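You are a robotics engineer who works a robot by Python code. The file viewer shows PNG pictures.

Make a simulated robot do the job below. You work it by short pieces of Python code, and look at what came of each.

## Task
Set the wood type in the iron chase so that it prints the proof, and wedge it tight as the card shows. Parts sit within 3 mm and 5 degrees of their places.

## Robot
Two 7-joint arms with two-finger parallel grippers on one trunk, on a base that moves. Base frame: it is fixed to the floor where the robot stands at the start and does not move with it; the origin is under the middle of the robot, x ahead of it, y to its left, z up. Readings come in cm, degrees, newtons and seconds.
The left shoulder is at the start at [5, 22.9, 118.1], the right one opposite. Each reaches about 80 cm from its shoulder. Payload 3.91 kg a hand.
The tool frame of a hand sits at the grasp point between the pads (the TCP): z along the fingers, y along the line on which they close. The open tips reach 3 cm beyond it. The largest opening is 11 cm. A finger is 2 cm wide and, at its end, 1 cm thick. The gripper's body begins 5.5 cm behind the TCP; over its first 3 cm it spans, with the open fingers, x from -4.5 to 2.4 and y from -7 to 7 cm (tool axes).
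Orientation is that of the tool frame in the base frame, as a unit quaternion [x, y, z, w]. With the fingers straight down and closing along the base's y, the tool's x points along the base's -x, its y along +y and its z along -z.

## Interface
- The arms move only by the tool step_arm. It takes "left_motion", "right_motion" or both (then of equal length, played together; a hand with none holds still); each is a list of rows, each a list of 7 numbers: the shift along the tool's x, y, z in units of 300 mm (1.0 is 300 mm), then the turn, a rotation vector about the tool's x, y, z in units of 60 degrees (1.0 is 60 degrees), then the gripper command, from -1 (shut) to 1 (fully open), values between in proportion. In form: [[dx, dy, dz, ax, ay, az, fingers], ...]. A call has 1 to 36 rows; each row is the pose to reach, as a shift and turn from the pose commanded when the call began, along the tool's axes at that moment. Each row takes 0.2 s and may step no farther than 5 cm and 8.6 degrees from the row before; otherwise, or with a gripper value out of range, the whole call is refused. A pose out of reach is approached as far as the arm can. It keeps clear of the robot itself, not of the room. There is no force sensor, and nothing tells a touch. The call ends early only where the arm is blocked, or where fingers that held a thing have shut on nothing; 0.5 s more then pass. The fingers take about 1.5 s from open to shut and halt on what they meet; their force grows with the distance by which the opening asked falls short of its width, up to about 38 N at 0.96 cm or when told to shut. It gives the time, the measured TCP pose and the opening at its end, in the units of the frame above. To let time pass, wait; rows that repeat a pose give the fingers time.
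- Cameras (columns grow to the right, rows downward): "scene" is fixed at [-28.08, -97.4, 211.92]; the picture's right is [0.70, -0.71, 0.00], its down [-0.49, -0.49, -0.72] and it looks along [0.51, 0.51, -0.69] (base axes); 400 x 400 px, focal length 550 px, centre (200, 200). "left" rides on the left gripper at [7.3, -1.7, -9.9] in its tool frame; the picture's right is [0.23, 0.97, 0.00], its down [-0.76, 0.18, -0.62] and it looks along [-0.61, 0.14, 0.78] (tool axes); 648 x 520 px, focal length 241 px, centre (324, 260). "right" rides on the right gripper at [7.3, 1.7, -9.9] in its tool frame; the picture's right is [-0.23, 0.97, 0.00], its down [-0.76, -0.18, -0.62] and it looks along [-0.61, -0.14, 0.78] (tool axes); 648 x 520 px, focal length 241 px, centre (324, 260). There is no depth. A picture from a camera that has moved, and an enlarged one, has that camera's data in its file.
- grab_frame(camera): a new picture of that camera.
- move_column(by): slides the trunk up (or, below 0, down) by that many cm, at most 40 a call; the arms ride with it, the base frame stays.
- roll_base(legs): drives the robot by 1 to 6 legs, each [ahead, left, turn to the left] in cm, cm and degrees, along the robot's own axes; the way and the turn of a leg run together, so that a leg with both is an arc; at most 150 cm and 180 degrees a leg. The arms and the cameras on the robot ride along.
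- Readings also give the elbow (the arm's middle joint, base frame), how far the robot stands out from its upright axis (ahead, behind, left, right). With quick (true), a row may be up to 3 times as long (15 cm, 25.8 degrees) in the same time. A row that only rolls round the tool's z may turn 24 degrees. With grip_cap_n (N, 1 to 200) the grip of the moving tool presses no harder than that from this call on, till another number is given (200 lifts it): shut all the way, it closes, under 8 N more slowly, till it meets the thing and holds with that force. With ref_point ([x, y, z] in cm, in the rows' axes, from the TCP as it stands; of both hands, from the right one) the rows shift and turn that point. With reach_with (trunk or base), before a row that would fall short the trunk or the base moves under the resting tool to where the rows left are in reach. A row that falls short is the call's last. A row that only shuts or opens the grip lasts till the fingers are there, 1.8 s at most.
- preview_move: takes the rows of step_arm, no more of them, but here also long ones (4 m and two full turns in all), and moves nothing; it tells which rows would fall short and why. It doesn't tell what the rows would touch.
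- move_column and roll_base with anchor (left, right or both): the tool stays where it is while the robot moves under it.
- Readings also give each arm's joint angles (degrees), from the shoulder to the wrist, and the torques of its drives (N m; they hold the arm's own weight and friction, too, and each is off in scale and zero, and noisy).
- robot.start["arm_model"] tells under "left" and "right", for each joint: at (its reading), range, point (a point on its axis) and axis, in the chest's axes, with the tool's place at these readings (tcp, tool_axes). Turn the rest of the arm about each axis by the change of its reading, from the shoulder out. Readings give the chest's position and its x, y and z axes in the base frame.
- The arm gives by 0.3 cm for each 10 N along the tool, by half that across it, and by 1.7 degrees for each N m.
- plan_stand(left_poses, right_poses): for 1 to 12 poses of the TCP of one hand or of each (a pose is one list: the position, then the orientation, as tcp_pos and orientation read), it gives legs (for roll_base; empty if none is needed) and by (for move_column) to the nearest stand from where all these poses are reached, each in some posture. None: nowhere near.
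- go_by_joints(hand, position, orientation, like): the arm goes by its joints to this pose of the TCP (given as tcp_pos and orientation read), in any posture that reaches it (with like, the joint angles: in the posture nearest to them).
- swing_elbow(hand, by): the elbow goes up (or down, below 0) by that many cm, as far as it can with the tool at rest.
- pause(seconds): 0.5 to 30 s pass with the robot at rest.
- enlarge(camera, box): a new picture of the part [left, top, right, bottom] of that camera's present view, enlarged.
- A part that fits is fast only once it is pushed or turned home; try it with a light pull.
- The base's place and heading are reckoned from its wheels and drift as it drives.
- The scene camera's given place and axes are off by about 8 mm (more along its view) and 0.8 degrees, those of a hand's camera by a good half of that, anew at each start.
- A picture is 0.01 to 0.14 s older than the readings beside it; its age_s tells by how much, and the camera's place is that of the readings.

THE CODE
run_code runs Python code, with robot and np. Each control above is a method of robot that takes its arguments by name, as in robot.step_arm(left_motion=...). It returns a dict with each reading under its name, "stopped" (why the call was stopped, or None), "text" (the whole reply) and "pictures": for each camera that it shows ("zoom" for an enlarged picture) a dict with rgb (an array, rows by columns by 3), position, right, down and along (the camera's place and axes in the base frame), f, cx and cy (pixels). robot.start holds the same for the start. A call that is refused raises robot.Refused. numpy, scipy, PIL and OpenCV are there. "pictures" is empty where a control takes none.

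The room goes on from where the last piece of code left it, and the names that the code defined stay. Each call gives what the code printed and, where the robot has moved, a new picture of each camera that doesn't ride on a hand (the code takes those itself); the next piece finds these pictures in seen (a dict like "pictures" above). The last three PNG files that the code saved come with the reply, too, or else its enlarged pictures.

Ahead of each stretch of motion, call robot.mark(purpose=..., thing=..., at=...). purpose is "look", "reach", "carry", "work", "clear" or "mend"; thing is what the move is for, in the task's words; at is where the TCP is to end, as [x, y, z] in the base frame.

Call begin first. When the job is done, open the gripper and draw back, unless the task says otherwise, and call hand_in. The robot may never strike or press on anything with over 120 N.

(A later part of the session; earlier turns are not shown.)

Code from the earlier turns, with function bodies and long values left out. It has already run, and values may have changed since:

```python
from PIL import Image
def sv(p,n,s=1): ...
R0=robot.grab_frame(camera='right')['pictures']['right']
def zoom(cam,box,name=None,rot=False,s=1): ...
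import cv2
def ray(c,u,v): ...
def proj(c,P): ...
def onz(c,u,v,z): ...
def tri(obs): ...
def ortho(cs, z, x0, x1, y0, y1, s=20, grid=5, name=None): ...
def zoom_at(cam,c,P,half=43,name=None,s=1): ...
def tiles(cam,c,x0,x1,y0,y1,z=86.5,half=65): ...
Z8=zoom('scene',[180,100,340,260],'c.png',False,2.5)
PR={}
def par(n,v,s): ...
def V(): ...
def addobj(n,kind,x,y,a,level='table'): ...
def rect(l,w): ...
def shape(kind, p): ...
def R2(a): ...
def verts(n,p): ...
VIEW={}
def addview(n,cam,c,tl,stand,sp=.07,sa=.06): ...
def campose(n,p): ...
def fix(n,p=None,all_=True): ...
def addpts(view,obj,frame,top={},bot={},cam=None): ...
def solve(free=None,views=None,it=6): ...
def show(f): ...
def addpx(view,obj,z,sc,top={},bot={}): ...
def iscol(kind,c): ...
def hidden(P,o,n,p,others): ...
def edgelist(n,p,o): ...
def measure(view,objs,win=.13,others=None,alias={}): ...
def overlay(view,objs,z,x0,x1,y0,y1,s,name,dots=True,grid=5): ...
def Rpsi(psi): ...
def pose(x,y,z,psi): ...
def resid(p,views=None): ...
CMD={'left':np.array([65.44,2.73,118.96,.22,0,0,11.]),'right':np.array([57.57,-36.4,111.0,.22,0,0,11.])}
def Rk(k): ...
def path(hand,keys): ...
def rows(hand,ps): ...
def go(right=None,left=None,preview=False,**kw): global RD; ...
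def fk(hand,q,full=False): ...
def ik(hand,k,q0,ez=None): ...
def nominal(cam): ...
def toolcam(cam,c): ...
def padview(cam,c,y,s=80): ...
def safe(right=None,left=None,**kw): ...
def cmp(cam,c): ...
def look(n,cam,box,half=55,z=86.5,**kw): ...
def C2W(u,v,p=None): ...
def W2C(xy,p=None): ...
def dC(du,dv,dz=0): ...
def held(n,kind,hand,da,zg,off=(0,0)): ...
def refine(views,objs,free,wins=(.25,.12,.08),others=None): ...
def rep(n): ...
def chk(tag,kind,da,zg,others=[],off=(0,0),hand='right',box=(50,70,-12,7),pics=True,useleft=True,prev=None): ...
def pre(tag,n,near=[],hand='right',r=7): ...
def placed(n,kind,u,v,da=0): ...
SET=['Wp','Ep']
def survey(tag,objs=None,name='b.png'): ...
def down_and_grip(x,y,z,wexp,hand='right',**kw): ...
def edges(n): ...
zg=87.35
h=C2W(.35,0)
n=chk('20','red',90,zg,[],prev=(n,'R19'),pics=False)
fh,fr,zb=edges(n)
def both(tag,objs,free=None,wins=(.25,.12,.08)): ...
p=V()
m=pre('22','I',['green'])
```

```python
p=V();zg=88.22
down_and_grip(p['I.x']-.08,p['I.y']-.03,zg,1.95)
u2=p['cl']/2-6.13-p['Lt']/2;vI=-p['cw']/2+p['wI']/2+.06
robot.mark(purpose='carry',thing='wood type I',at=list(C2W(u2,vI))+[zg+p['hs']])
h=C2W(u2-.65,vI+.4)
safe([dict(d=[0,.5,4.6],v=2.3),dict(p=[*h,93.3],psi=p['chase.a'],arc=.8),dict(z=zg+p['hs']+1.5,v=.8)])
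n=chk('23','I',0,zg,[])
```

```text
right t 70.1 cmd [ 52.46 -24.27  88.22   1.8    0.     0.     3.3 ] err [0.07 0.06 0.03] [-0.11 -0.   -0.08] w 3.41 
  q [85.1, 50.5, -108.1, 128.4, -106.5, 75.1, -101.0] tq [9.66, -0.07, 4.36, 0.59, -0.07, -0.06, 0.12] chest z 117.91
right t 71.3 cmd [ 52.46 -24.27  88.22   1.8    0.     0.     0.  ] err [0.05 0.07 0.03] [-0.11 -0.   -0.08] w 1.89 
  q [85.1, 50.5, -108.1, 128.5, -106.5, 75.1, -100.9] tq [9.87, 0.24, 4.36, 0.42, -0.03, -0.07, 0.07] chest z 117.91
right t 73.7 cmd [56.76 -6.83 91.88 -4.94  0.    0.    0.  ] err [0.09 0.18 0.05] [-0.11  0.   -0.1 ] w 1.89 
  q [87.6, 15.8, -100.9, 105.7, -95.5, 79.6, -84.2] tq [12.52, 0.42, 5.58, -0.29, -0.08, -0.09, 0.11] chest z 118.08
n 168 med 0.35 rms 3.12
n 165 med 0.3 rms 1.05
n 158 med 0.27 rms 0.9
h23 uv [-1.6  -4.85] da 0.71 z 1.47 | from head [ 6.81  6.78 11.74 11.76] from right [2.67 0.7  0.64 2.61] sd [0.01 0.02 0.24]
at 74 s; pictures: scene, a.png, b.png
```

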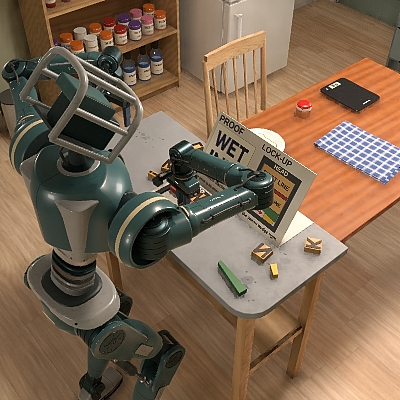

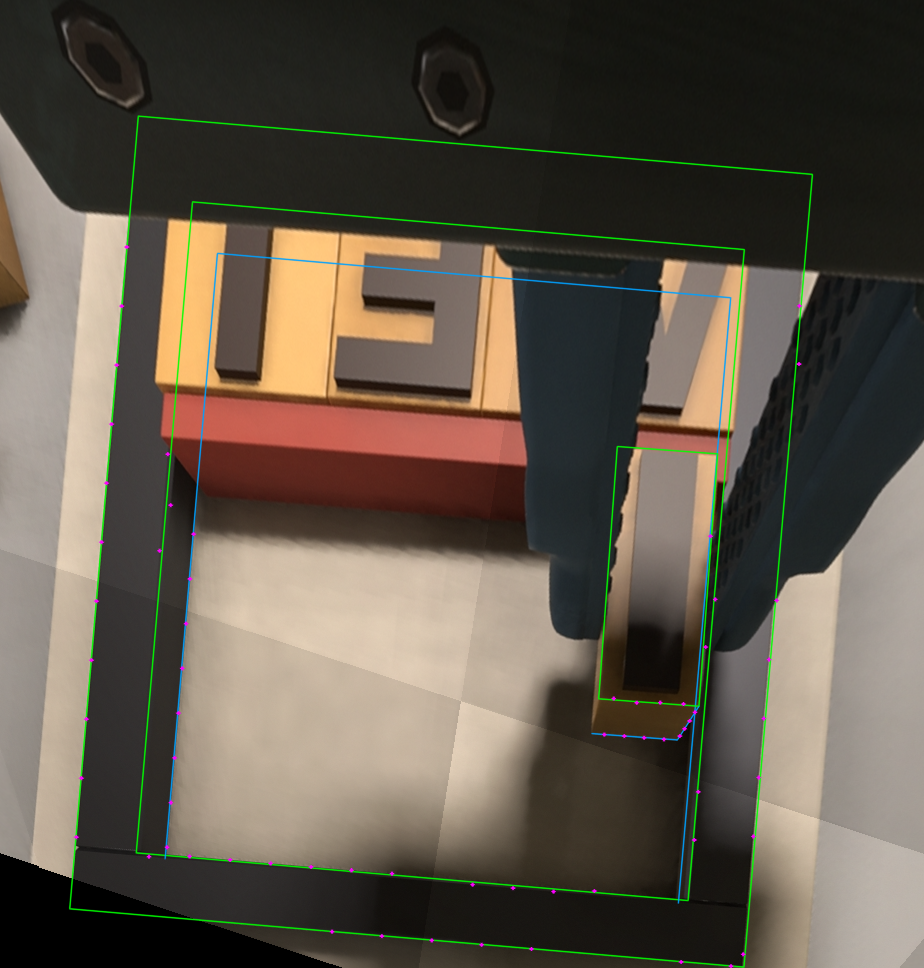

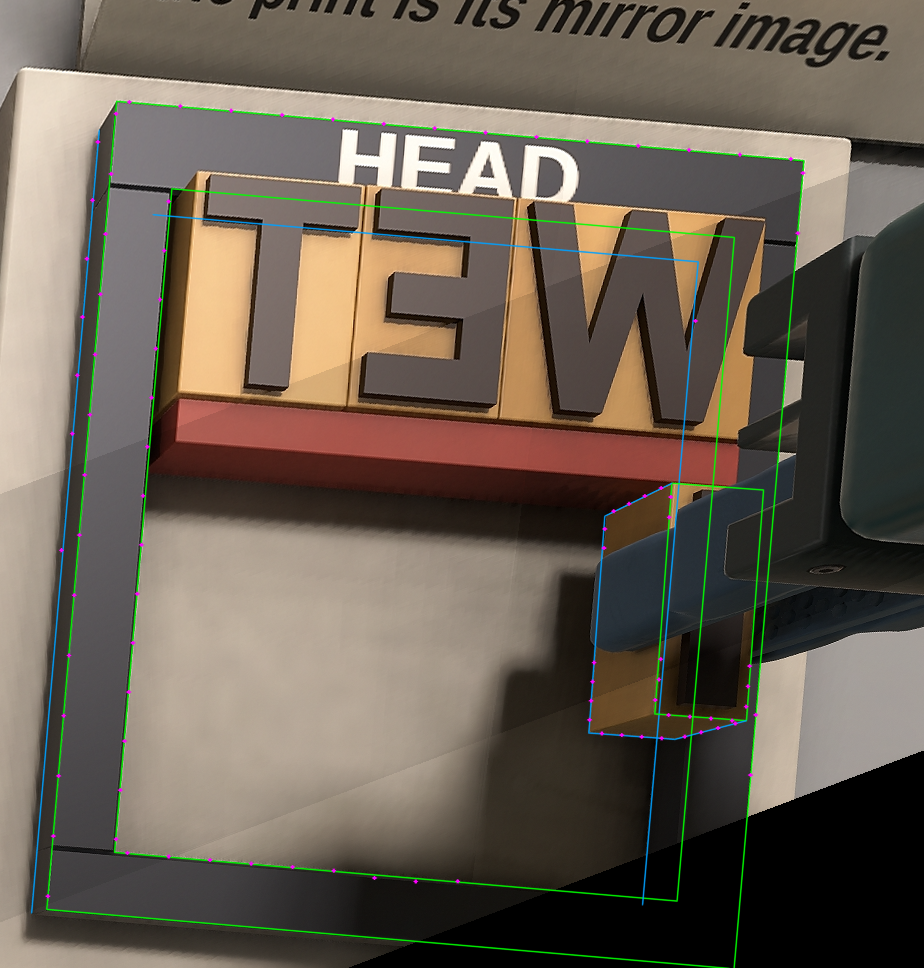

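```python
safe([dict(d=dC(.2,-.2,-.85),v=.95,psi=CMD['right'][3]-.6),dict(d=dC(.45,-.38,-.47)),dict(d=dC(0,0,-.15))])
n=chk('24','I',0,zg,[],prev=(n,'R23'))
```

```text
right t 74.7 cmd [57.35 -7.46 90.41 -5.54  0.    0.    0.  ] err [ 0.06  0.1  -0.04] [-0.01 -0.11  0.15] w 1.89 
  q [86.3, 16.7, -102.0, 104.7, -97.0, 78.3, -85.3] tq [12.12, -0.24, 5.18, -0.92, 0.02, 0.17, 0.08] chest z 118.09
n 151 med 0.22 rms 1.19
n 144 med 0.24 rms 0.7
h24 uv [-0.93 -5.43] da 0.47 z 0.05 | from head [ 6.13  6.11 11.07 11.09] from right [2.08 0.11 0.07 2.04] sd [0.01 0.02 0.23]
at 75 s; pictures: scene, a.png, b.png
```

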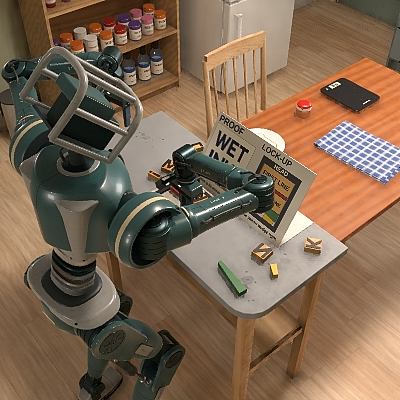

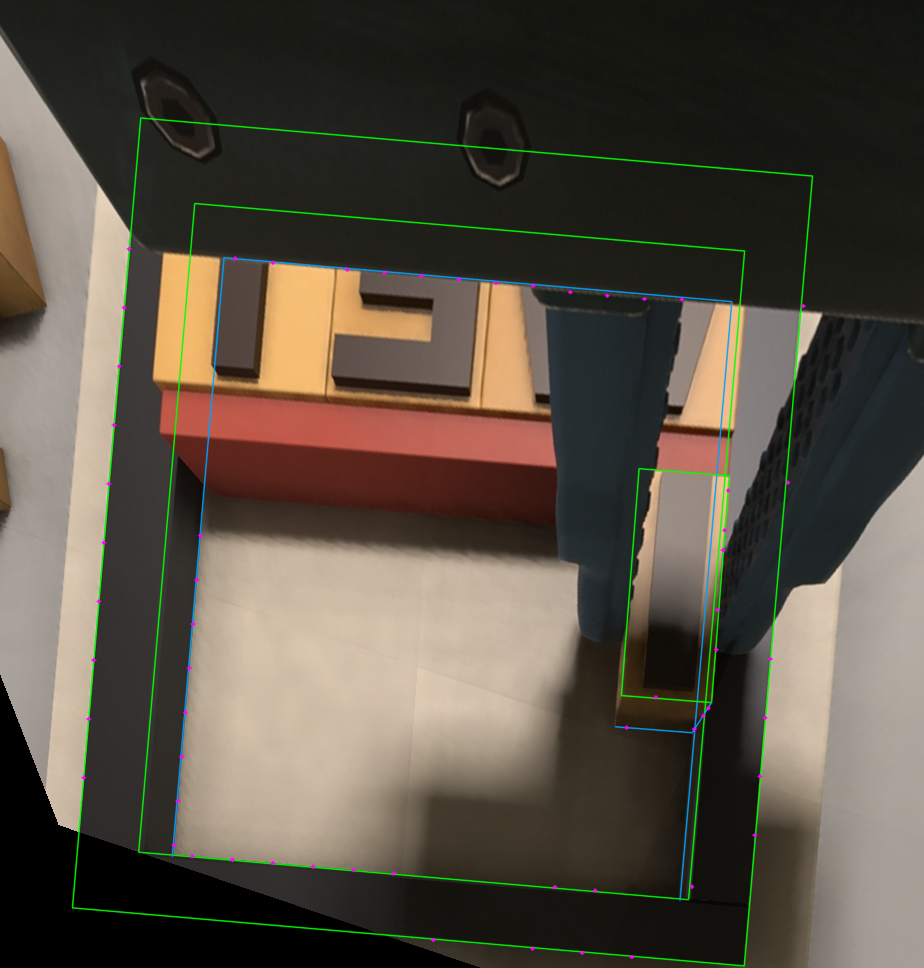

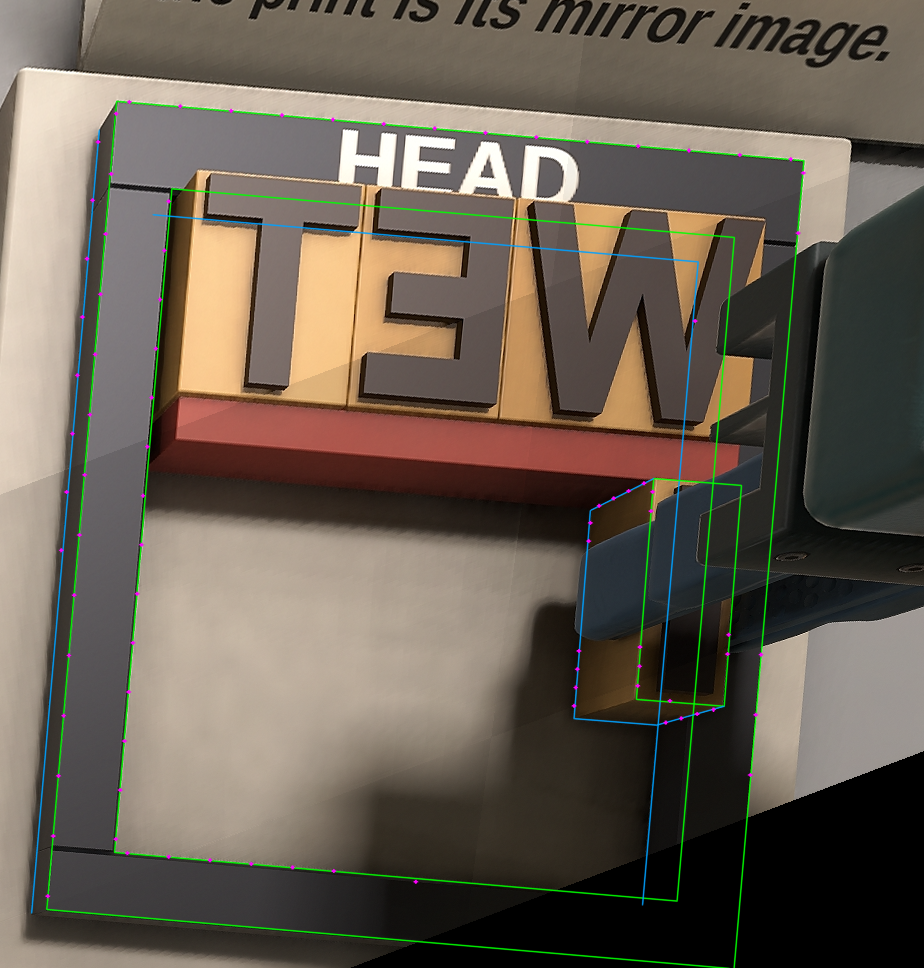

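```python
p=V()
robot.mark(purpose='clear',thing='wood type I',at=list(CMD['right'][:2])+[93.2])
go([dict(w=2.8),dict(z=93.2,v=1.5)])
robot.mark(purpose='reach',thing='wood type N',at=[p['N.x'],p['N.y'],88.2])
safe([dict(p=[p['N.x']-.6,p['N.y']+1.8,92.5],psi=p['N.a']-90+7,w=6.3,arc=1),dict(p=[p['N.x'],p['N.y'],90.5],psi=p['N.a']-90,n=2)])
m=pre('25','N',['yellow'])
placed('Ip','I',-.93,-5.44);SET.append('Ip')
survey('25',['redp','Ip'])
```

```text
right t 75.9 cmd [57.35 -7.46 93.2  -5.54  0.    0.    2.8 ] err [-0.05  0.13 -0.07] [-0.01 -0.11  0.15] w 2.79 
  q [88.8, 17.2, -99.7, 106.0, -94.0, 80.7, -85.1] tq [12.64, 0.22, 5.57, -0.76, 0.03, -0.02, 0.08] chest z 118.08
right t 78.9 cmd [ 62.52 -35.1   90.5  -87.99   0.     0.     6.3 ] err [ 0.18 -0.07 -0.07] [ 0.16  0.16 -0.22] w 6.31 
  q [85.9, 60.5, -101.1, 107.9, -96.4, 76.6, -43.3] tq [11.18, 0.6, 5.6, -0.28, -0.12, -0.04, 0.1] chest z 118.18
n 64 med 0.28 rms 0.48
n 73 med 0.23 rms 0.34
n 72 med 0.23 rms 0.34
moved by [ 0.01 -0.    0.23] n 33
cam fit-cmd [ 0.17  0.12 -0.11]
n 168 med 0.26 rms 1.2
n 157 med 0.22 rms 0.83
redp uv [ 2.11 -0.11] da 0.38 z 0.00 | from head [5.13 5.04 6.   6.09] from right [12.72  0.06  0.06 12.72] sd [0.01 0.01 0.14]
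Ip uv [-0.93 -5.45] da -0.22 z 0.00 | from head [ 6.12  6.13 11.08 11.08] from right [2.03 0.06 0.08 2.05] sd [0.01 0.01 0.31]
at 79 s; pictures: scene, a.png, b.png
```

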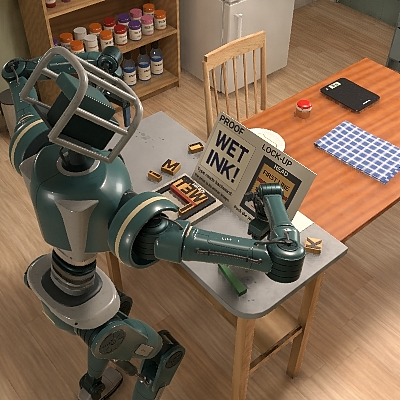

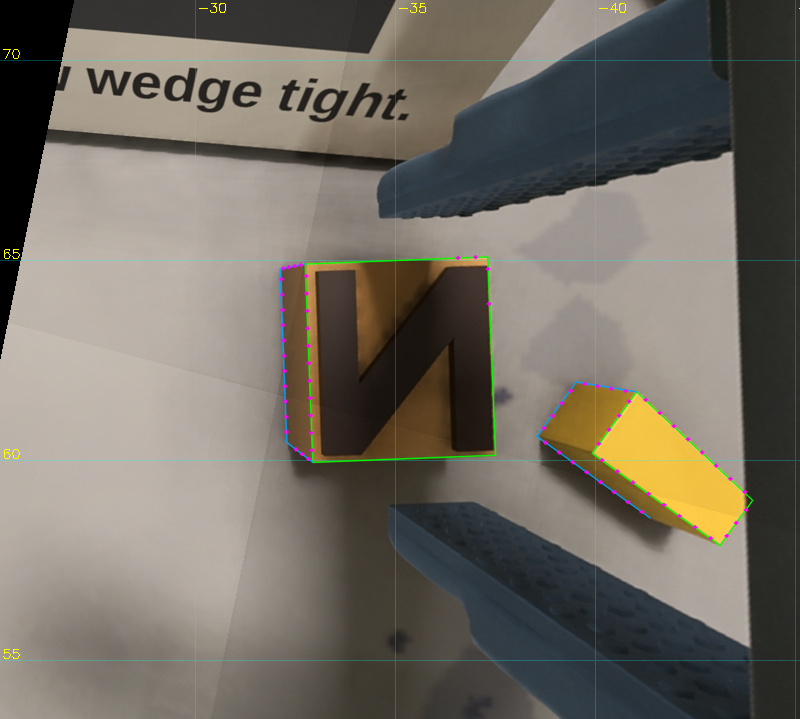

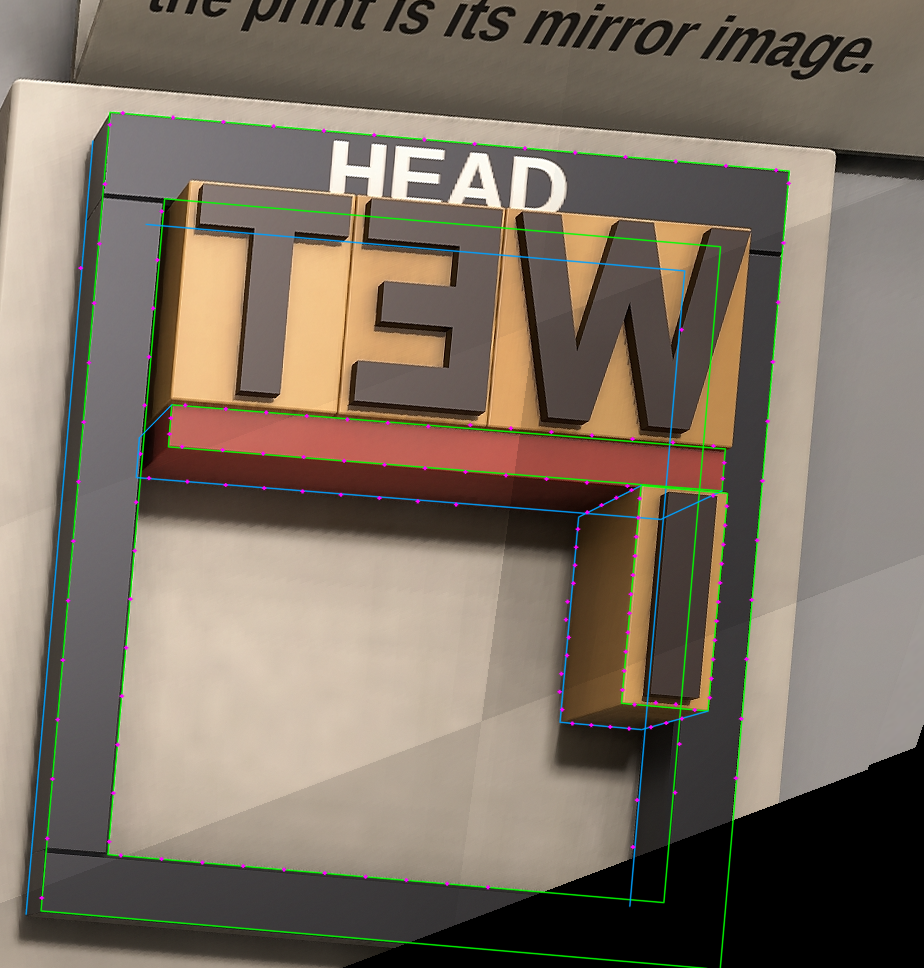

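```python
p=V();zg=88.0
down_and_grip(p['N.x']-.15,p['N.y']-.1,zg,4.95)
vN=-p['cw']/2+2.07+p['wN']/2
robot.mark(purpose='carry',thing='wood type N',at=list(C2W(u2-1.6,vN))+[zg+p['hs']])
h=C2W(u2-1.7,vN+.45)
safe([dict(d=[-1.2,.5,4.8],v=2.5),dict(p=[*h,93.5],psi=p['chase.a']-90,arc=1),dict(z=zg+p['hs']+1.5,v=1)])
n=chk('26','N',90,zg,['Ip'])
```

```text
right t 79.9 cmd [ 62.37 -35.2   88.   -87.99   0.     0.     6.3 ] err [ 0.02 -0.09 -0.08] [ 0.16  0.   -0.06] w 6.31 
  q [83.1, 59.9, -102.1, 106.8, -98.7, 73.6, -43.2] tq [10.71, 1.08, 5.47, -0.21, -0.06, -0.12, 0.03] chest z 118.18
right t 81.0 cmd [ 62.37 -35.2   88.   -87.99   0.     0.     0.  ] err [ 0.03 -0.1  -0.1 ] [ 0.16  0.   -0.06] w 4.9 
  q [83.0, 60.0, -102.1, 106.8, -98.8, 73.6, -43.2] tq [10.92, 0.69, 5.33, -0.33, -0.08, -0.07, 0.09] chest z 118.18
right t 84.3 cmd [ 56.    -3.39  91.66 -94.94   0.     0.     0.  ] err [-0.07 -0.05 -0.01] [ 0.07 -0.25 -0.  ] w 4.9 
  q [85.3, 10.2, -98.7, 102.3, -96.9, 81.6, 8.2] tq [12.42, -0.26, 5.48, -0.17, -0.16, -0.18, 0.11] chest z 118.01
n 211 med 0.35 rms 2.03
n 199 med 0.25 rms 0.82
n 187 med 0.23 rms 0.7
h26 uv [-2.61 -1.7 ] da 0.14 z 1.44 | from head [ 7.81  7.8  12.76 12.77] from right [7.09 2.53 2.52 7.08] sd [0.01 0.01 0.2 ]
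Ip uv [-0.92 -5.34] da -3.76 z 0.00 | from head [ 6.06  6.19 11.14 11.01] from right [1.98 0.02 0.34 2.31] sd [2.97 0.45 0.58]
at 84 s; pictures: scene, a.png, b.png
```

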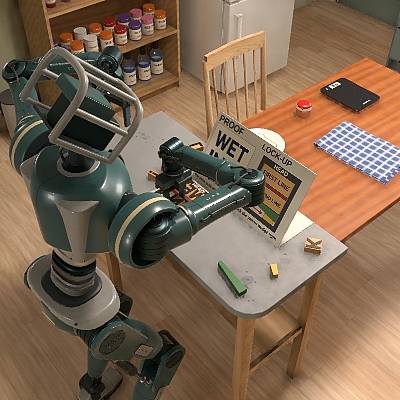

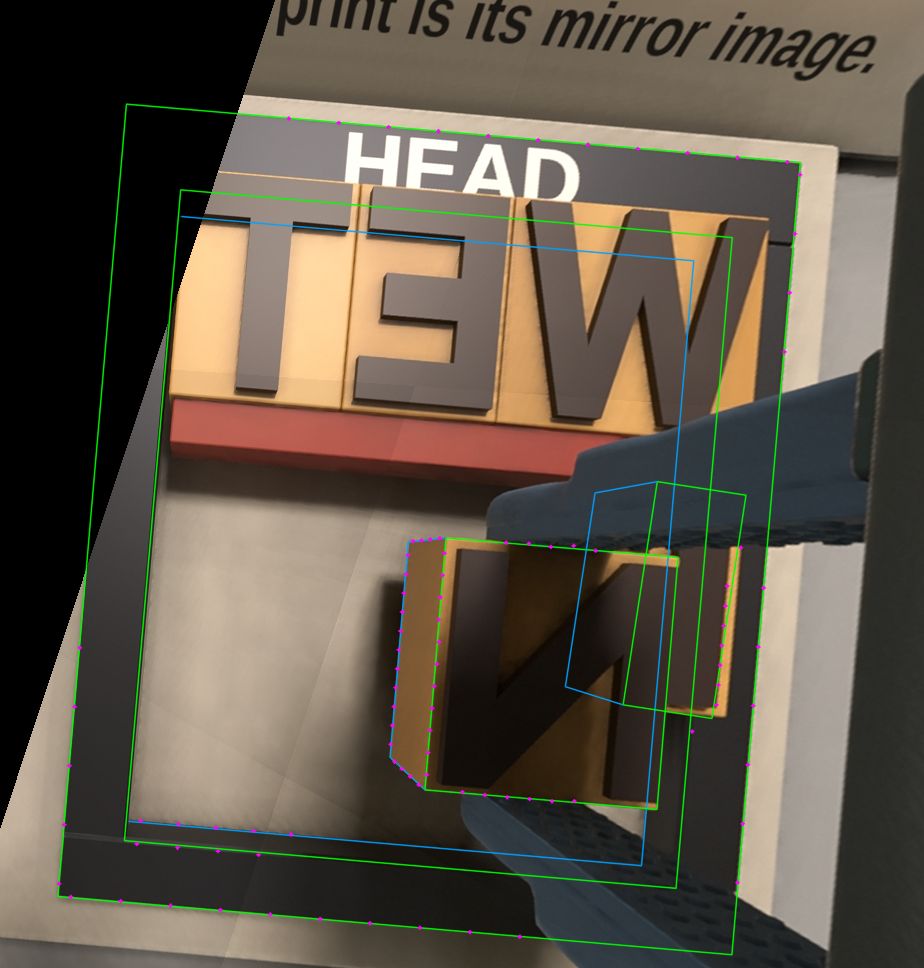

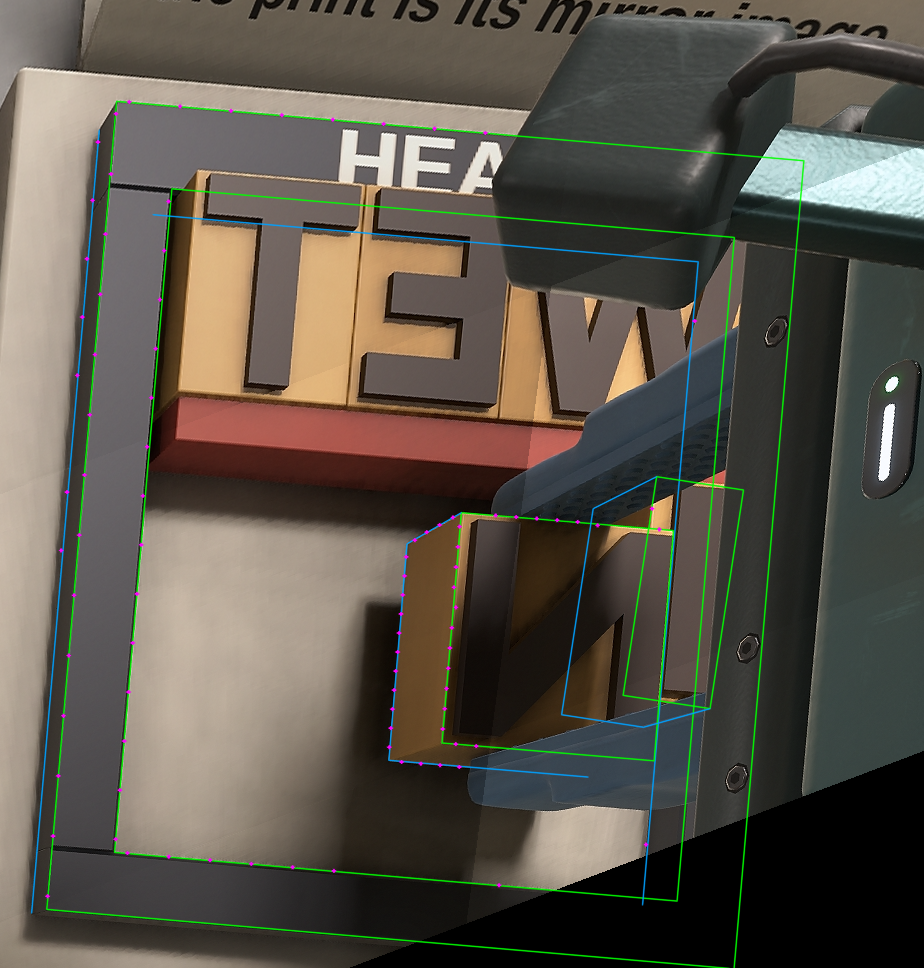

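```python
def setuv(n,u,v,da=0):
    for k,vv in zip('xya',list(C2W(u,v))+[V()['chase.a']+da]): PR[n+'.'+k][0]=PR[n+'.'+k][1]=vv
setuv('Ip',-.93,-5.45)
safe([dict(d=dC(.05,-.15,-.85),v=.95),dict(d=dC(.05,-.3,-.46)),dict(d=dC(0,0,-.14))])
n=chk('27','N',90,zg,[],prev=(n,'R26'),pics=False)
fh,fr,zb=edges(n)
assert zb<.15 and fr.min()<2.16
def hop_push(n,thing,hand='right',w=5.6,extra=.05,dz=-.2):
    fh,fr,zb=edges(n);gap=fh[:2].mean()-6.13;back=w/2+1.1+2.48+.45
    robot.mark(purpose='work',thing=thing,at=list(CMD[hand][:3]+dC(-back+.45+gap,0,dz)))
    go(**{hand:[dict(w=w),dict(d=[0,0,1.9],v=1),dict(d=dC(-back,0,0),v=2.4,arc=.4),dict(n=1),dict(d=[0,0,-1.9+dz],v=1.1),dict(d=dC(.45+gap+extra,0,0),v=.55)]})
hop_push(n,'wood type N')
placed('Np','N',-.93,vN);SET.append('Np')
both('28',['Np'])
```

```text
right t 85.1 cmd [ 56.06  -3.85  90.21 -94.94   0.     0.     0.  ] err [ 0.03  0.05 -0.09] [ 0.15 -0.17 -0.  ] w 4.9 
  q [84.0, 10.9, -99.9, 102.1, -98.4, 80.4, 7.7] tq [12.57, -0.36, 5.72, -0.49, 0.01, 0.02, 0.04] chest z 118.01
n 217 med 0.36 rms 1.56
n 194 med 0.24 rms 0.71
h27 uv [-2.47 -2.15] da 0.09 z 0.03 | from head [ 7.67  7.66 12.62 12.62] from right [6.64 2.07 2.06 6.63] sd [0.01 0.01 0.19]
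right t 88.4 cmd [ 51.28  -3.44  90.01 -94.94   0.     0.     5.6 ] err [0.04 0.06 0.15] [ 0.24 -0.09 -0.  ] w 5.6 
  q [83.9, 9.3, -101.6, 109.8, -100.3, 80.2, 17.2] tq [12.01, -0.87, 5.52, -0.42, -0.12, -0.08, 0.05] chest z 118.19
n 192 med 0.43 rms 2.67
n 160 med 0.21 rms 0.96
n 152 med 0.18 rms 0.59
Np uv [-1.   -2.15] da 0.01 z 0.00 | from head [ 6.2   6.2  11.15 11.15] from right [6.64 2.07 2.07 6.64] sd [0.01 0.01 0.22]
at 88 s; pictures: scene, a.png, b.png
```

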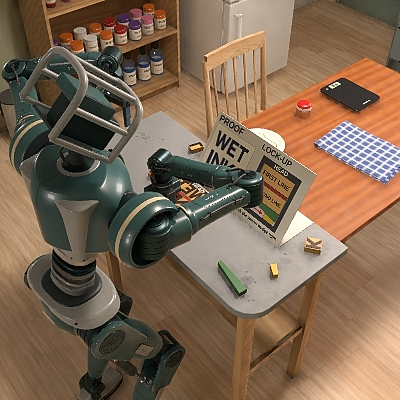

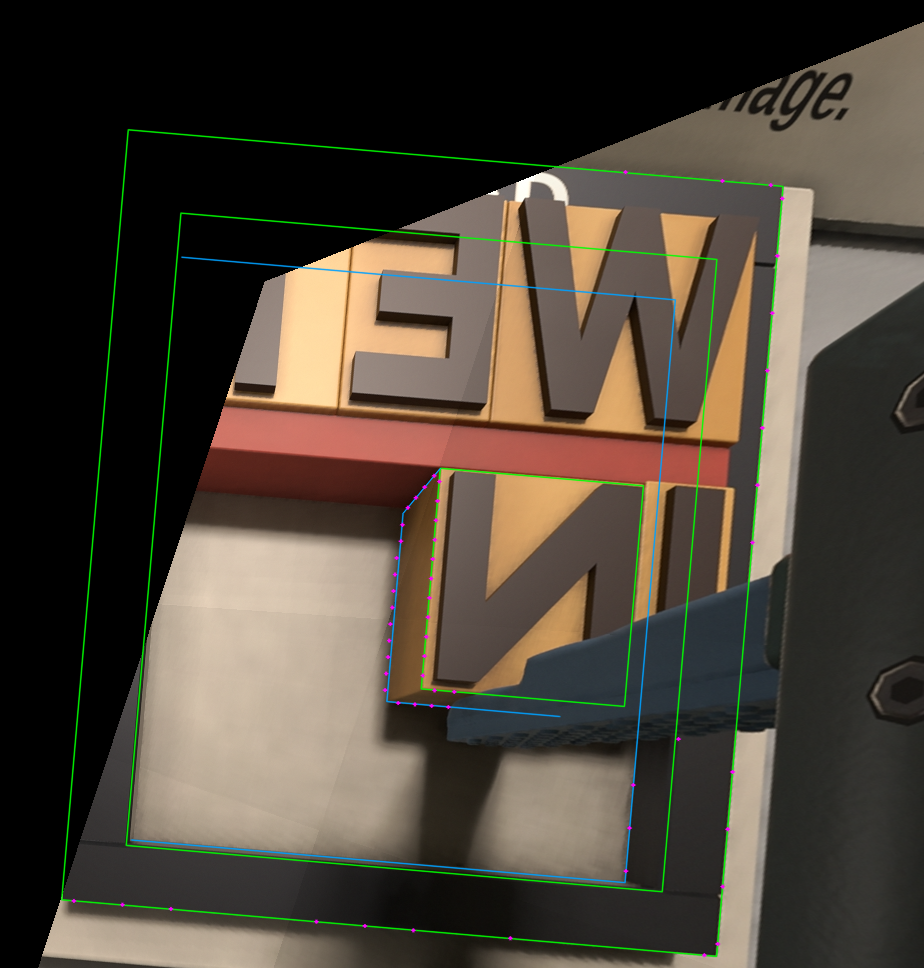

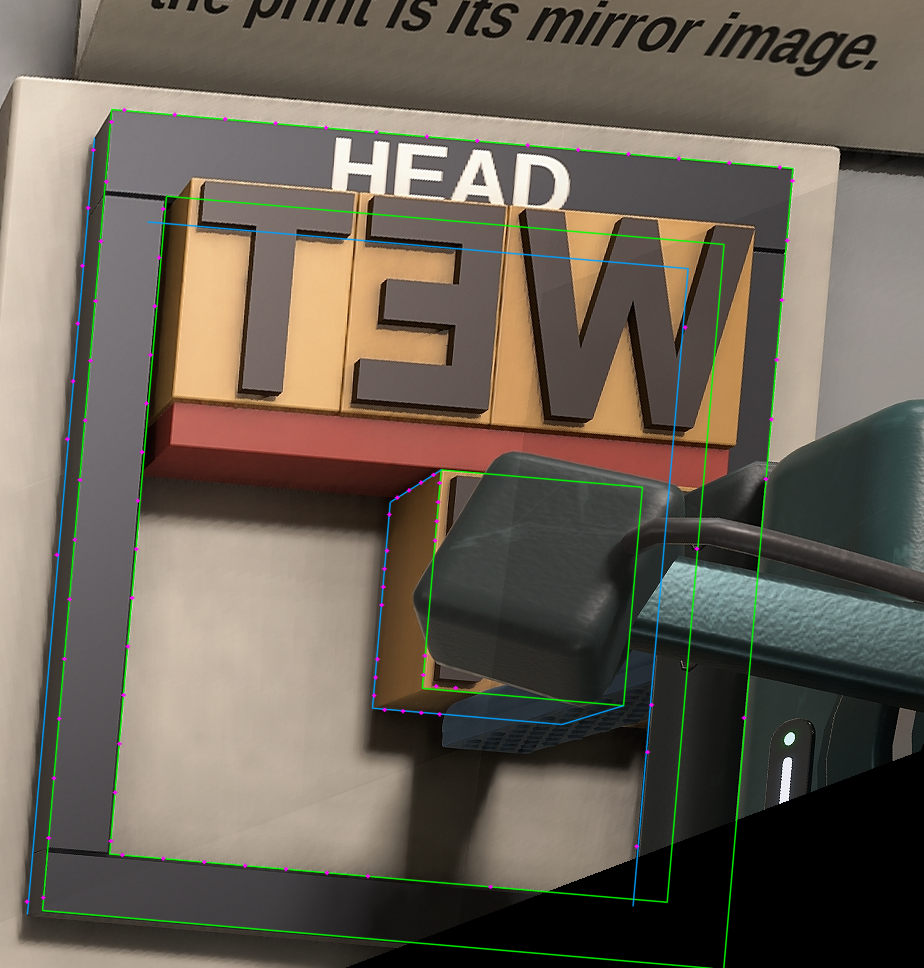

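```python
p=V()
def withcam(view,z): o,R=campose(view,V());return dict(z,position=o,right=R[:,0],down=R[:,1],along=R[:,2])
z8=withcam('S0',Z8);cbr=onz(z8,612/2.5,920/2.5,p['zt']);print('br',cbr)
o,R=campose('R10',p);d=np.array([66.86+9-318/40,-44.74+10-155/40,85.9])-o;print('br R10',o+d*(p['zt']-o[2])/d[2])
a=np.radians(p['chase.a']);ux=np.array([np.cos(a),np.sin(a),0]);uy=np.array([-np.sin(a),np.cos(a),0])
o,d=ray(z8,853/2.5,468/2.5);ctr=o+d*((cbr-o)@uy)/(d@uy);print('tr',ctr)
tc=toolcam('right',R0)
for u,v in [(218,498),(790,407),(155,592),(885,502)]:
    o,d=ray(tc,u/1.5,v/1.5);print(o+d*(2.4-o[0])/d[0])
BOX=[((-2.4,2.4),(-6.1,6.1),(-8,-5.5)),((-4.5,2.4),(-6.1,6.1),(-12,-7.5)),((6,10.3),(-.6,4.4),(-13.3,-8.6)),((-1.3,1.3),(-5.2,5.2),(-5.5,0)),((-1,1),(-4.3,4.3),(0,3)),((-4,4),(-4,4),(-23,-12))]
c=fix('L15')[0];im=cv2.resize(c['rgb'],None,fx=2,fy=2);k=VIEW['R15']['cmd']['right']
import itertools
for b in BOX:
    X=np.array(list(itertools.product(*b)));uv=proj(c,k[:3]+Rk(k).apply(X))*2
    for i in range(8):
        for j in (1,2,4):
            if not i&j: cv2.line(im,tuple(int(t) for t in uv[i]),tuple(int(t) for t in uv[i|j]),(255,255,0),1)
Image.fromarray(im).save('a.png')
GP=np.vstack([np.array(list(itertools.product(*[np.linspace(*r,9) for r in b]))) for b in BOX])
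cu=(ctr-cbr)/np.linalg.norm(ctr-cbr);cL=np.linalg.norm(ctr-cbr)
def card_dist(k):
    Q=k[:3]+Rk(k).apply(GP)-cbr;s=np.clip(Q@cu,0,cL);t=np.clip(Q@uy,0,42.2);d=np.linalg.norm(Q-s[:,None]*cu-t[:,None]*uy,axis=1);return d.min().round(1),GP[d.argmin()]
for psi in (-149.5,30.5,-59.5,-239.5):
    for ty in (-20,-10,0,10,20):
        k=np.array([p['K.x'],p['K.y'],85.1,psi,ty,0]);k[:3]-=Rk(k).apply([0,0,3])
        print(psi,ty,[card_dist(k+[0,0,dz,0,0,0]) for dz in (0,2.5,5)])
```

```text
br [ 68.41 -36.52  83.86]
br R10 [ 67.87 -36.69  83.86]
tr [ 81.19 -37.63 106.4 ]
[ 2.4  -5.21 -5.68]
[ 2.4   5.37 -5.68]
[ 2.4  -5.2  -7.48]
[ 2.4   5.37 -7.44]
-149.5 -20 [(np.float64(0.0), array([ -0.19,  -6.1 , -10.88])), (np.float64(0.0), array([ 0.68, -6.1 , -8.62])), (np.float64(0.0), array([ 1.8 , -6.1 , -7.38]))]
-149.5 -10 [(np.float64(0.0), array([  4. ,  -4. , -17.5])), (np.float64(0.0), array([ 2.4 , -6.1 , -7.69])), (np.float64(0.4), array([ 2.4, -6.1, -5.5]))]
-149.5 0 [(np.float64(0.8), array([ 2.4 , -6.1 , -7.06])), (np.float64(0.9), array([ 2.4, -6.1, -5.5])), (np.float64(1.9), array([ 2.4, -6.1, -5.5]))]
-149.5 10 [(np.float64(1.7), array([ 2.4, -6.1, -5.5])), (np.float64(2.4), array([ 2.4, -6.1, -5.5])), (np.float64(2.4), array([ 10.3 ,  -0.6 , -11.54]))]
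-149.5 20 [(np.float64(3.0), array([ 2.4, -6.1, -5.5])), (np.float64(2.9), array([ 1.3, -5.2,  0. ])), (np.float64(2.8), array([ 1.3, -5.2,  0. ]))]
30.5 -20 [(np.float64(2.6), array([-4.5,  6.1, -7.5])), (np.float64(2.9), array([-1.3,  5.2,  0. ])), (np.float64(2.8), array([-1.3,  5.2,  0. ]))]
30.5 -10 [(np.float64(0.8), array([-4.5,  6.1, -7.5])), (np.float64(1.8), array([-4.5,  6.1, -7.5])), (np.float64(2.5), array([-1.3,  5.2,  0. ]))]
30.5 0 [(np.float64(0.1), array([-3.64,  6.1 , -8.62])), (np.float64(0.0), array([-4.5,  6.1, -7.5])), (np.float64(0.9), array([-4.5 ,  4.57, -7.5 ]))]
30.5 10 [(np.float64(0.0), array([ -4. ,   4. , -17.5])), (np.float64(0.0), array([-2.4 ,  6.1 , -7.69])), (np.float64(0.0), array([ -4.5 ,   4.57, -10.88]))]
30.5 20 [(np.float64(0.1), array([ -0.19,   6.1 , -12.  ])), (np.float64(0.0), array([ -1.  ,   4.  , -14.75])), (np.float64(0.0), array([ -2.77,   6.1 , -10.88]))]
-59.5 -20 [(np.float64(0.0), array([  2.4 ,   4.57, -10.88])), (np.float64(0.0), array([  0.68,   6.1 , -11.44])), (np.float64(0.0), array([ 2.4 ,  6.1 , -8.62]))]
-59.5 -10 [(np.float64(0.0), array([ 6.  ,  4.4 , -9.19])), (np.float64(0.1), array([  2.4 ,   6.1 , -11.44])), (np.float64(0.1), array([ 2.4 ,  6.1 , -9.75]))]
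-59.5 0 [(np.float64(0.0), array([ 6.54,  3.77, -8.6 ])), (np.float64(0.6), array([ 6. ,  4.4, -8.6])), (np.float64(1.6), array([  2.4 ,   6.1 , -10.88]))]
-59.5 10 [(np.float64(0.1), array([ 8.15,  4.4 , -8.6 ])), (np.float64(0.8), array([ 7.08,  4.4 , -8.6 ])), (np.float64(1.8), array([ 6.54,  4.4 , -8.6 ]))]
-59.5 20 [(np.float64(0.4), array([ 9.76,  4.4 , -8.6 ])), (np.float64(1.3), array([ 9.23,  4.4 , -8.6 ])), (np.float64(2.3), array([ 8.15,  4.4 , -8.6 ]))]
-239.5 -20 [(np.float64(5.3), array([-4.5 , -4.57, -7.5 ])), (np.float64(4.6), array([-4.5 , -6.1 , -8.62])), (np.float64(3.8), array([-4.5, -6.1, -7.5]))]
-239.5 -10 [(np.float64(2.9), array([ -4.5,  -6.1, -12. ])), (np.float64(2.2), array([ -4.5,  -6.1, -12. ])), (np.float64(1.8), array([-4.5 , -6.1 , -9.19]))]
-239.5 0 [(np.float64(0.8), array([ -4.5 ,  -4.57, -12.  ])), (np.float64(0.0), array([ -4.5 ,  -6.1 , -11.44])), (np.float64(0.1), array([-4.5 , -6.1 , -9.19]))]
-239.5 10 [(np.float64(0.1), array([ -4.5 ,  -4.57, -10.31])), (np.float64(0.0), array([ -1.91,  -6.1 , -12.  ])), (np.float64(0.0), array([-3.64, -6.1 , -8.62]))]
-239.5 20 [(np.float64(0.0), array([ -3.64,  -6.1 , -12.  ])), (np.float64(0.0), array([ -1.91,  -6.1 , -10.88])), (np.float64(0.0), array([-3.64, -6.1 , -8.06]))]
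at 88 s; pictures: a.png
```

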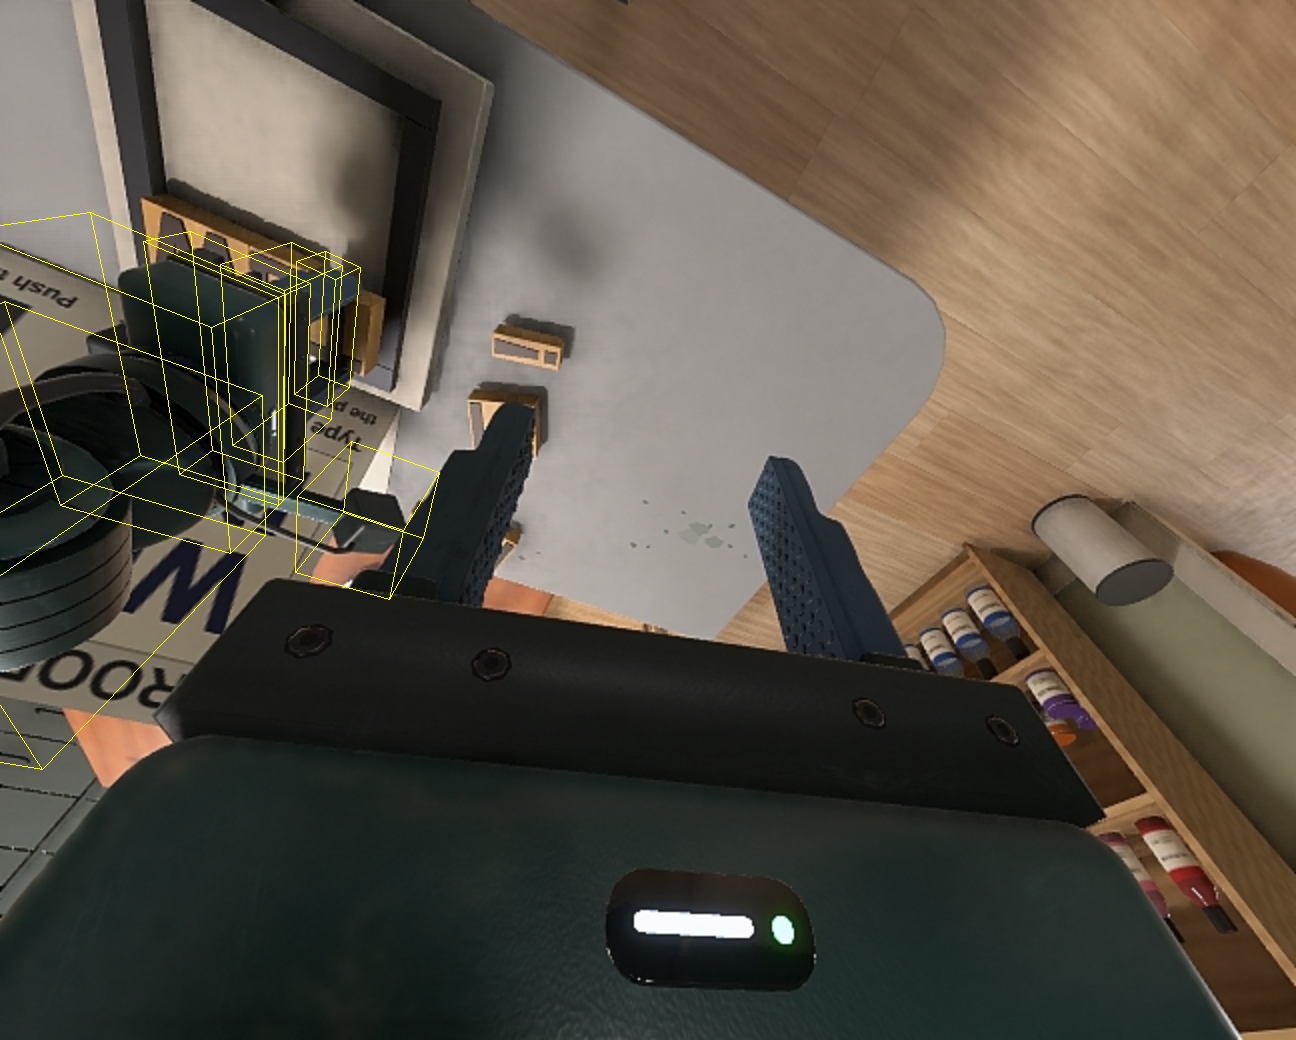

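```python
p=V();TY=14
kg=np.array([p['K.x'],p['K.y'],p['zt']+.8,p['K.a']-90,TY,0]);kg[:3]-=Rk(kg).apply([0,0,2.95]);print(kg)
keys=[dict(d=dC(-.3,0,1.2)),dict(z=93.5,v=2.6),dict(p=[62,-38,95],psi=-132,ty=10,w=6.3,v=4.5),dict(p=[70.5,-47,93.5],psi=kg[3],ty=TY),dict(p=kg[:3]+[-.6,-1.2,4],v=3),dict(p=kg[:3]+[0,0,2.7])]
print([float(card_dist(k)[0]) for k in path('right',keys)])
if min(card_dist(k)[0] for k in path('right',keys))>2:
    robot.mark(purpose='reach',thing='wood type K',at=list(kg[:3]))
    safe(keys)
    m=pre('29','K',[])
    sv(VIEW['R29']['c'],'r.png',1.5)
```

```text
[  75.13  -44.67   87.53 -149.5    14.      0.  ]
[16.5, 17.2, 15.8, 14.5, 13.2, 11.9, 10.7, 9.4, 8.2, 7.0, 6.7, 6.2, 5.3, 5.2, 5.6, 4.4, 3.8, 2.8]
right t 92.5 cmd [  75.13  -44.67   90.23 -149.5    14.      0.      6.3 ] err [0.07 0.02 0.01] [-0.02  0.07 -0.02] w 6.18 
  q [82.0, 57.5, -95.5, 76.3, -88.3, 63.3, -12.2] tq [13.22, 1.67, 5.54, -0.77, 0.01, -0.29, 0.11] chest z 118.24
n 10 med 0.54 rms 3.99
n 8 med 0.18 rms 0.2
n 7 med 0.12 rms 0.26
moved by [ 0.07 -0.12 -0.29] n 7
cam fit-cmd [ 0.1   0.05 -0.07]
at 93 s; pictures: scene, a.png, r.png
```

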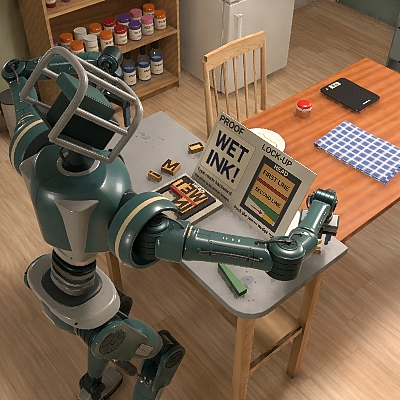

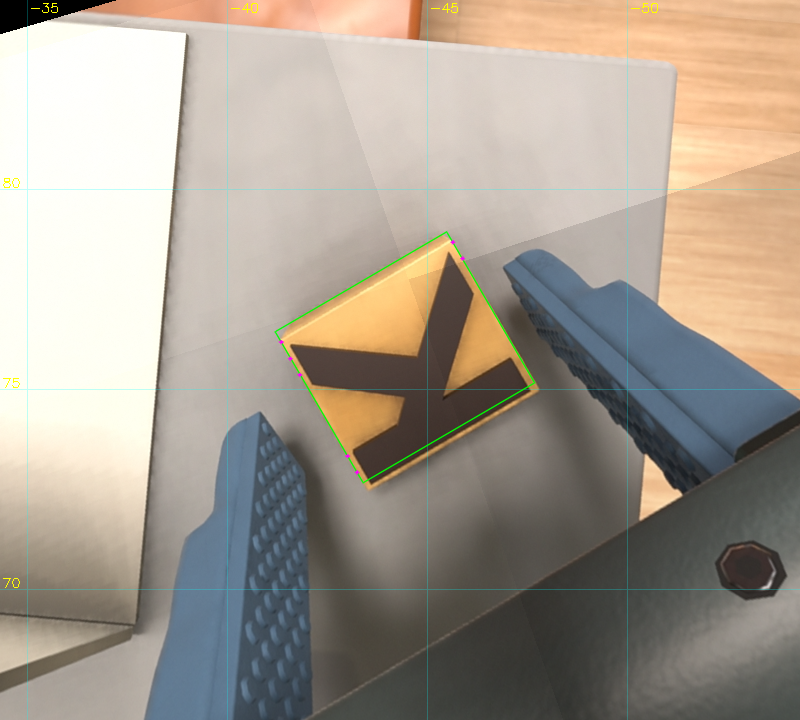

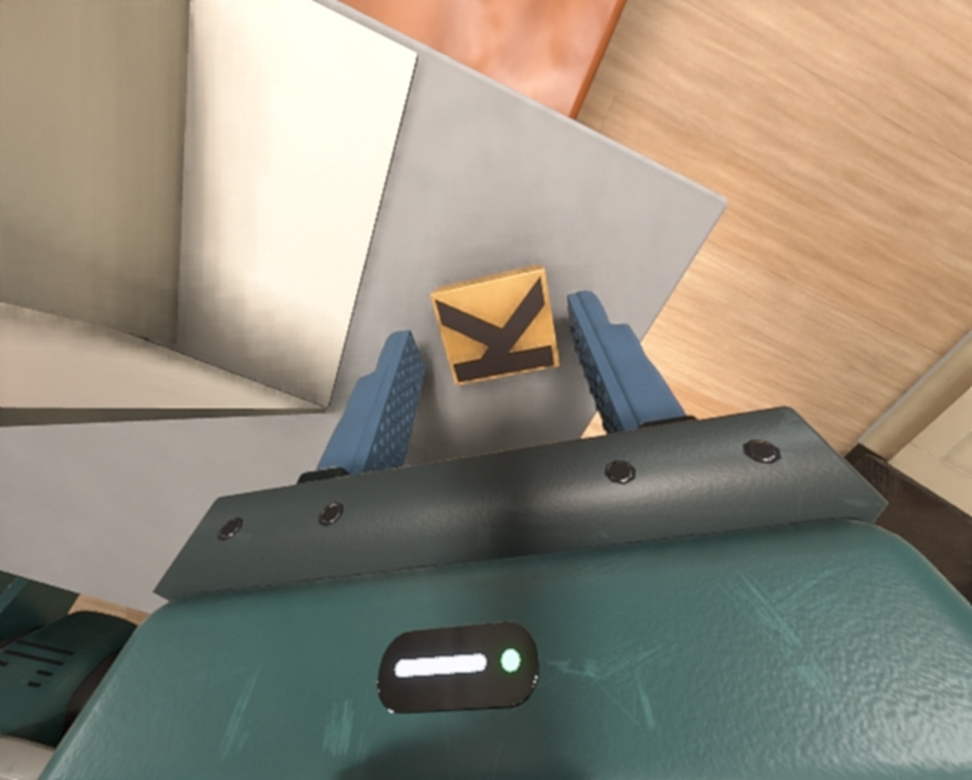

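```python
p=V();zg=kg[2]
down_and_grip(kg[0]-.14,kg[1]-.22,zg,4.95)
vK=-p['cw']/2+6.67+p['wK']/2;to=2.95*np.sin(np.radians(TY))
robot.mark(purpose='carry',thing='wood type K',at=list(C2W(u2-1.6,vK-to))+[zg+p['hs']])
h=C2W(u2-1.7,vK+.45-to)
keys=[dict(d=[-.5,-1,3.5],v=2),dict(p=[70.5,-47,92.8]),dict(p=[61,-37,94],psi=-132),dict(p=[*h,93.1],psi=p['chase.a']-90,arc=.5),dict(z=zg+p['hs']+1.5,v=1)]
print(min(float(card_dist(k)[0]) for k in path('right',keys)))
safe(keys)
n=chk('30','K',90,zg,[],off=(0,to))
```

```text
right t 93.6 cmd [  74.99  -44.89   87.53 -149.5    14.      0.      6.3 ] err [ 0.13  0.01 -0.1 ] [-0.03  0.05  0.12] w 6.18 
  q [78.9, 56.7, -95.9, 74.6, -88.6, 60.1, -13.3] tq [12.28, 2.33, 5.75, -1.13, 0.07, -0.38, 0.03] chest z 118.24
right t 94.9 cmd [  74.99  -44.89   87.53 -149.5    14.      0.      0.  ] err [ 0.12 -0.04 -0.09] [-0.03  0.05  0.12] w 4.89 
  q [78.9, 56.8, -95.9, 74.5, -88.6, 60.1, -13.3] tq [12.76, 1.63, 5.5, -0.98, 0.0, -0.28, 0.07] chest z 118.24
3.3
right t 99.6 cmd [ 56.32   0.38  91.19 -94.94  14.     0.     0.  ] err [ 0.05 -0.01  0.04] [ 0.14 -0.2  -0.15] w 4.89 
  q [82.9, 11.7, -98.2, 103.1, -101.2, 68.3, 8.4] tq [12.8, -0.74, 6.09, 0.11, -0.1, -0.28, 0.11] chest z 118.17
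n 216 med 0.39 rms 1.95
n 176 med 0.3 rms 1.01
n 170 med 0.3 rms 0.88
h30 uv [-2.62  2.81] da -0.51 z 1.50 | from head [ 7.8   7.84 12.8  12.76] from right [11.48  7.11  7.16 11.52] sd [0.01 0.02 0.26]
at 100 s; pictures: scene, a.png, b.png
```

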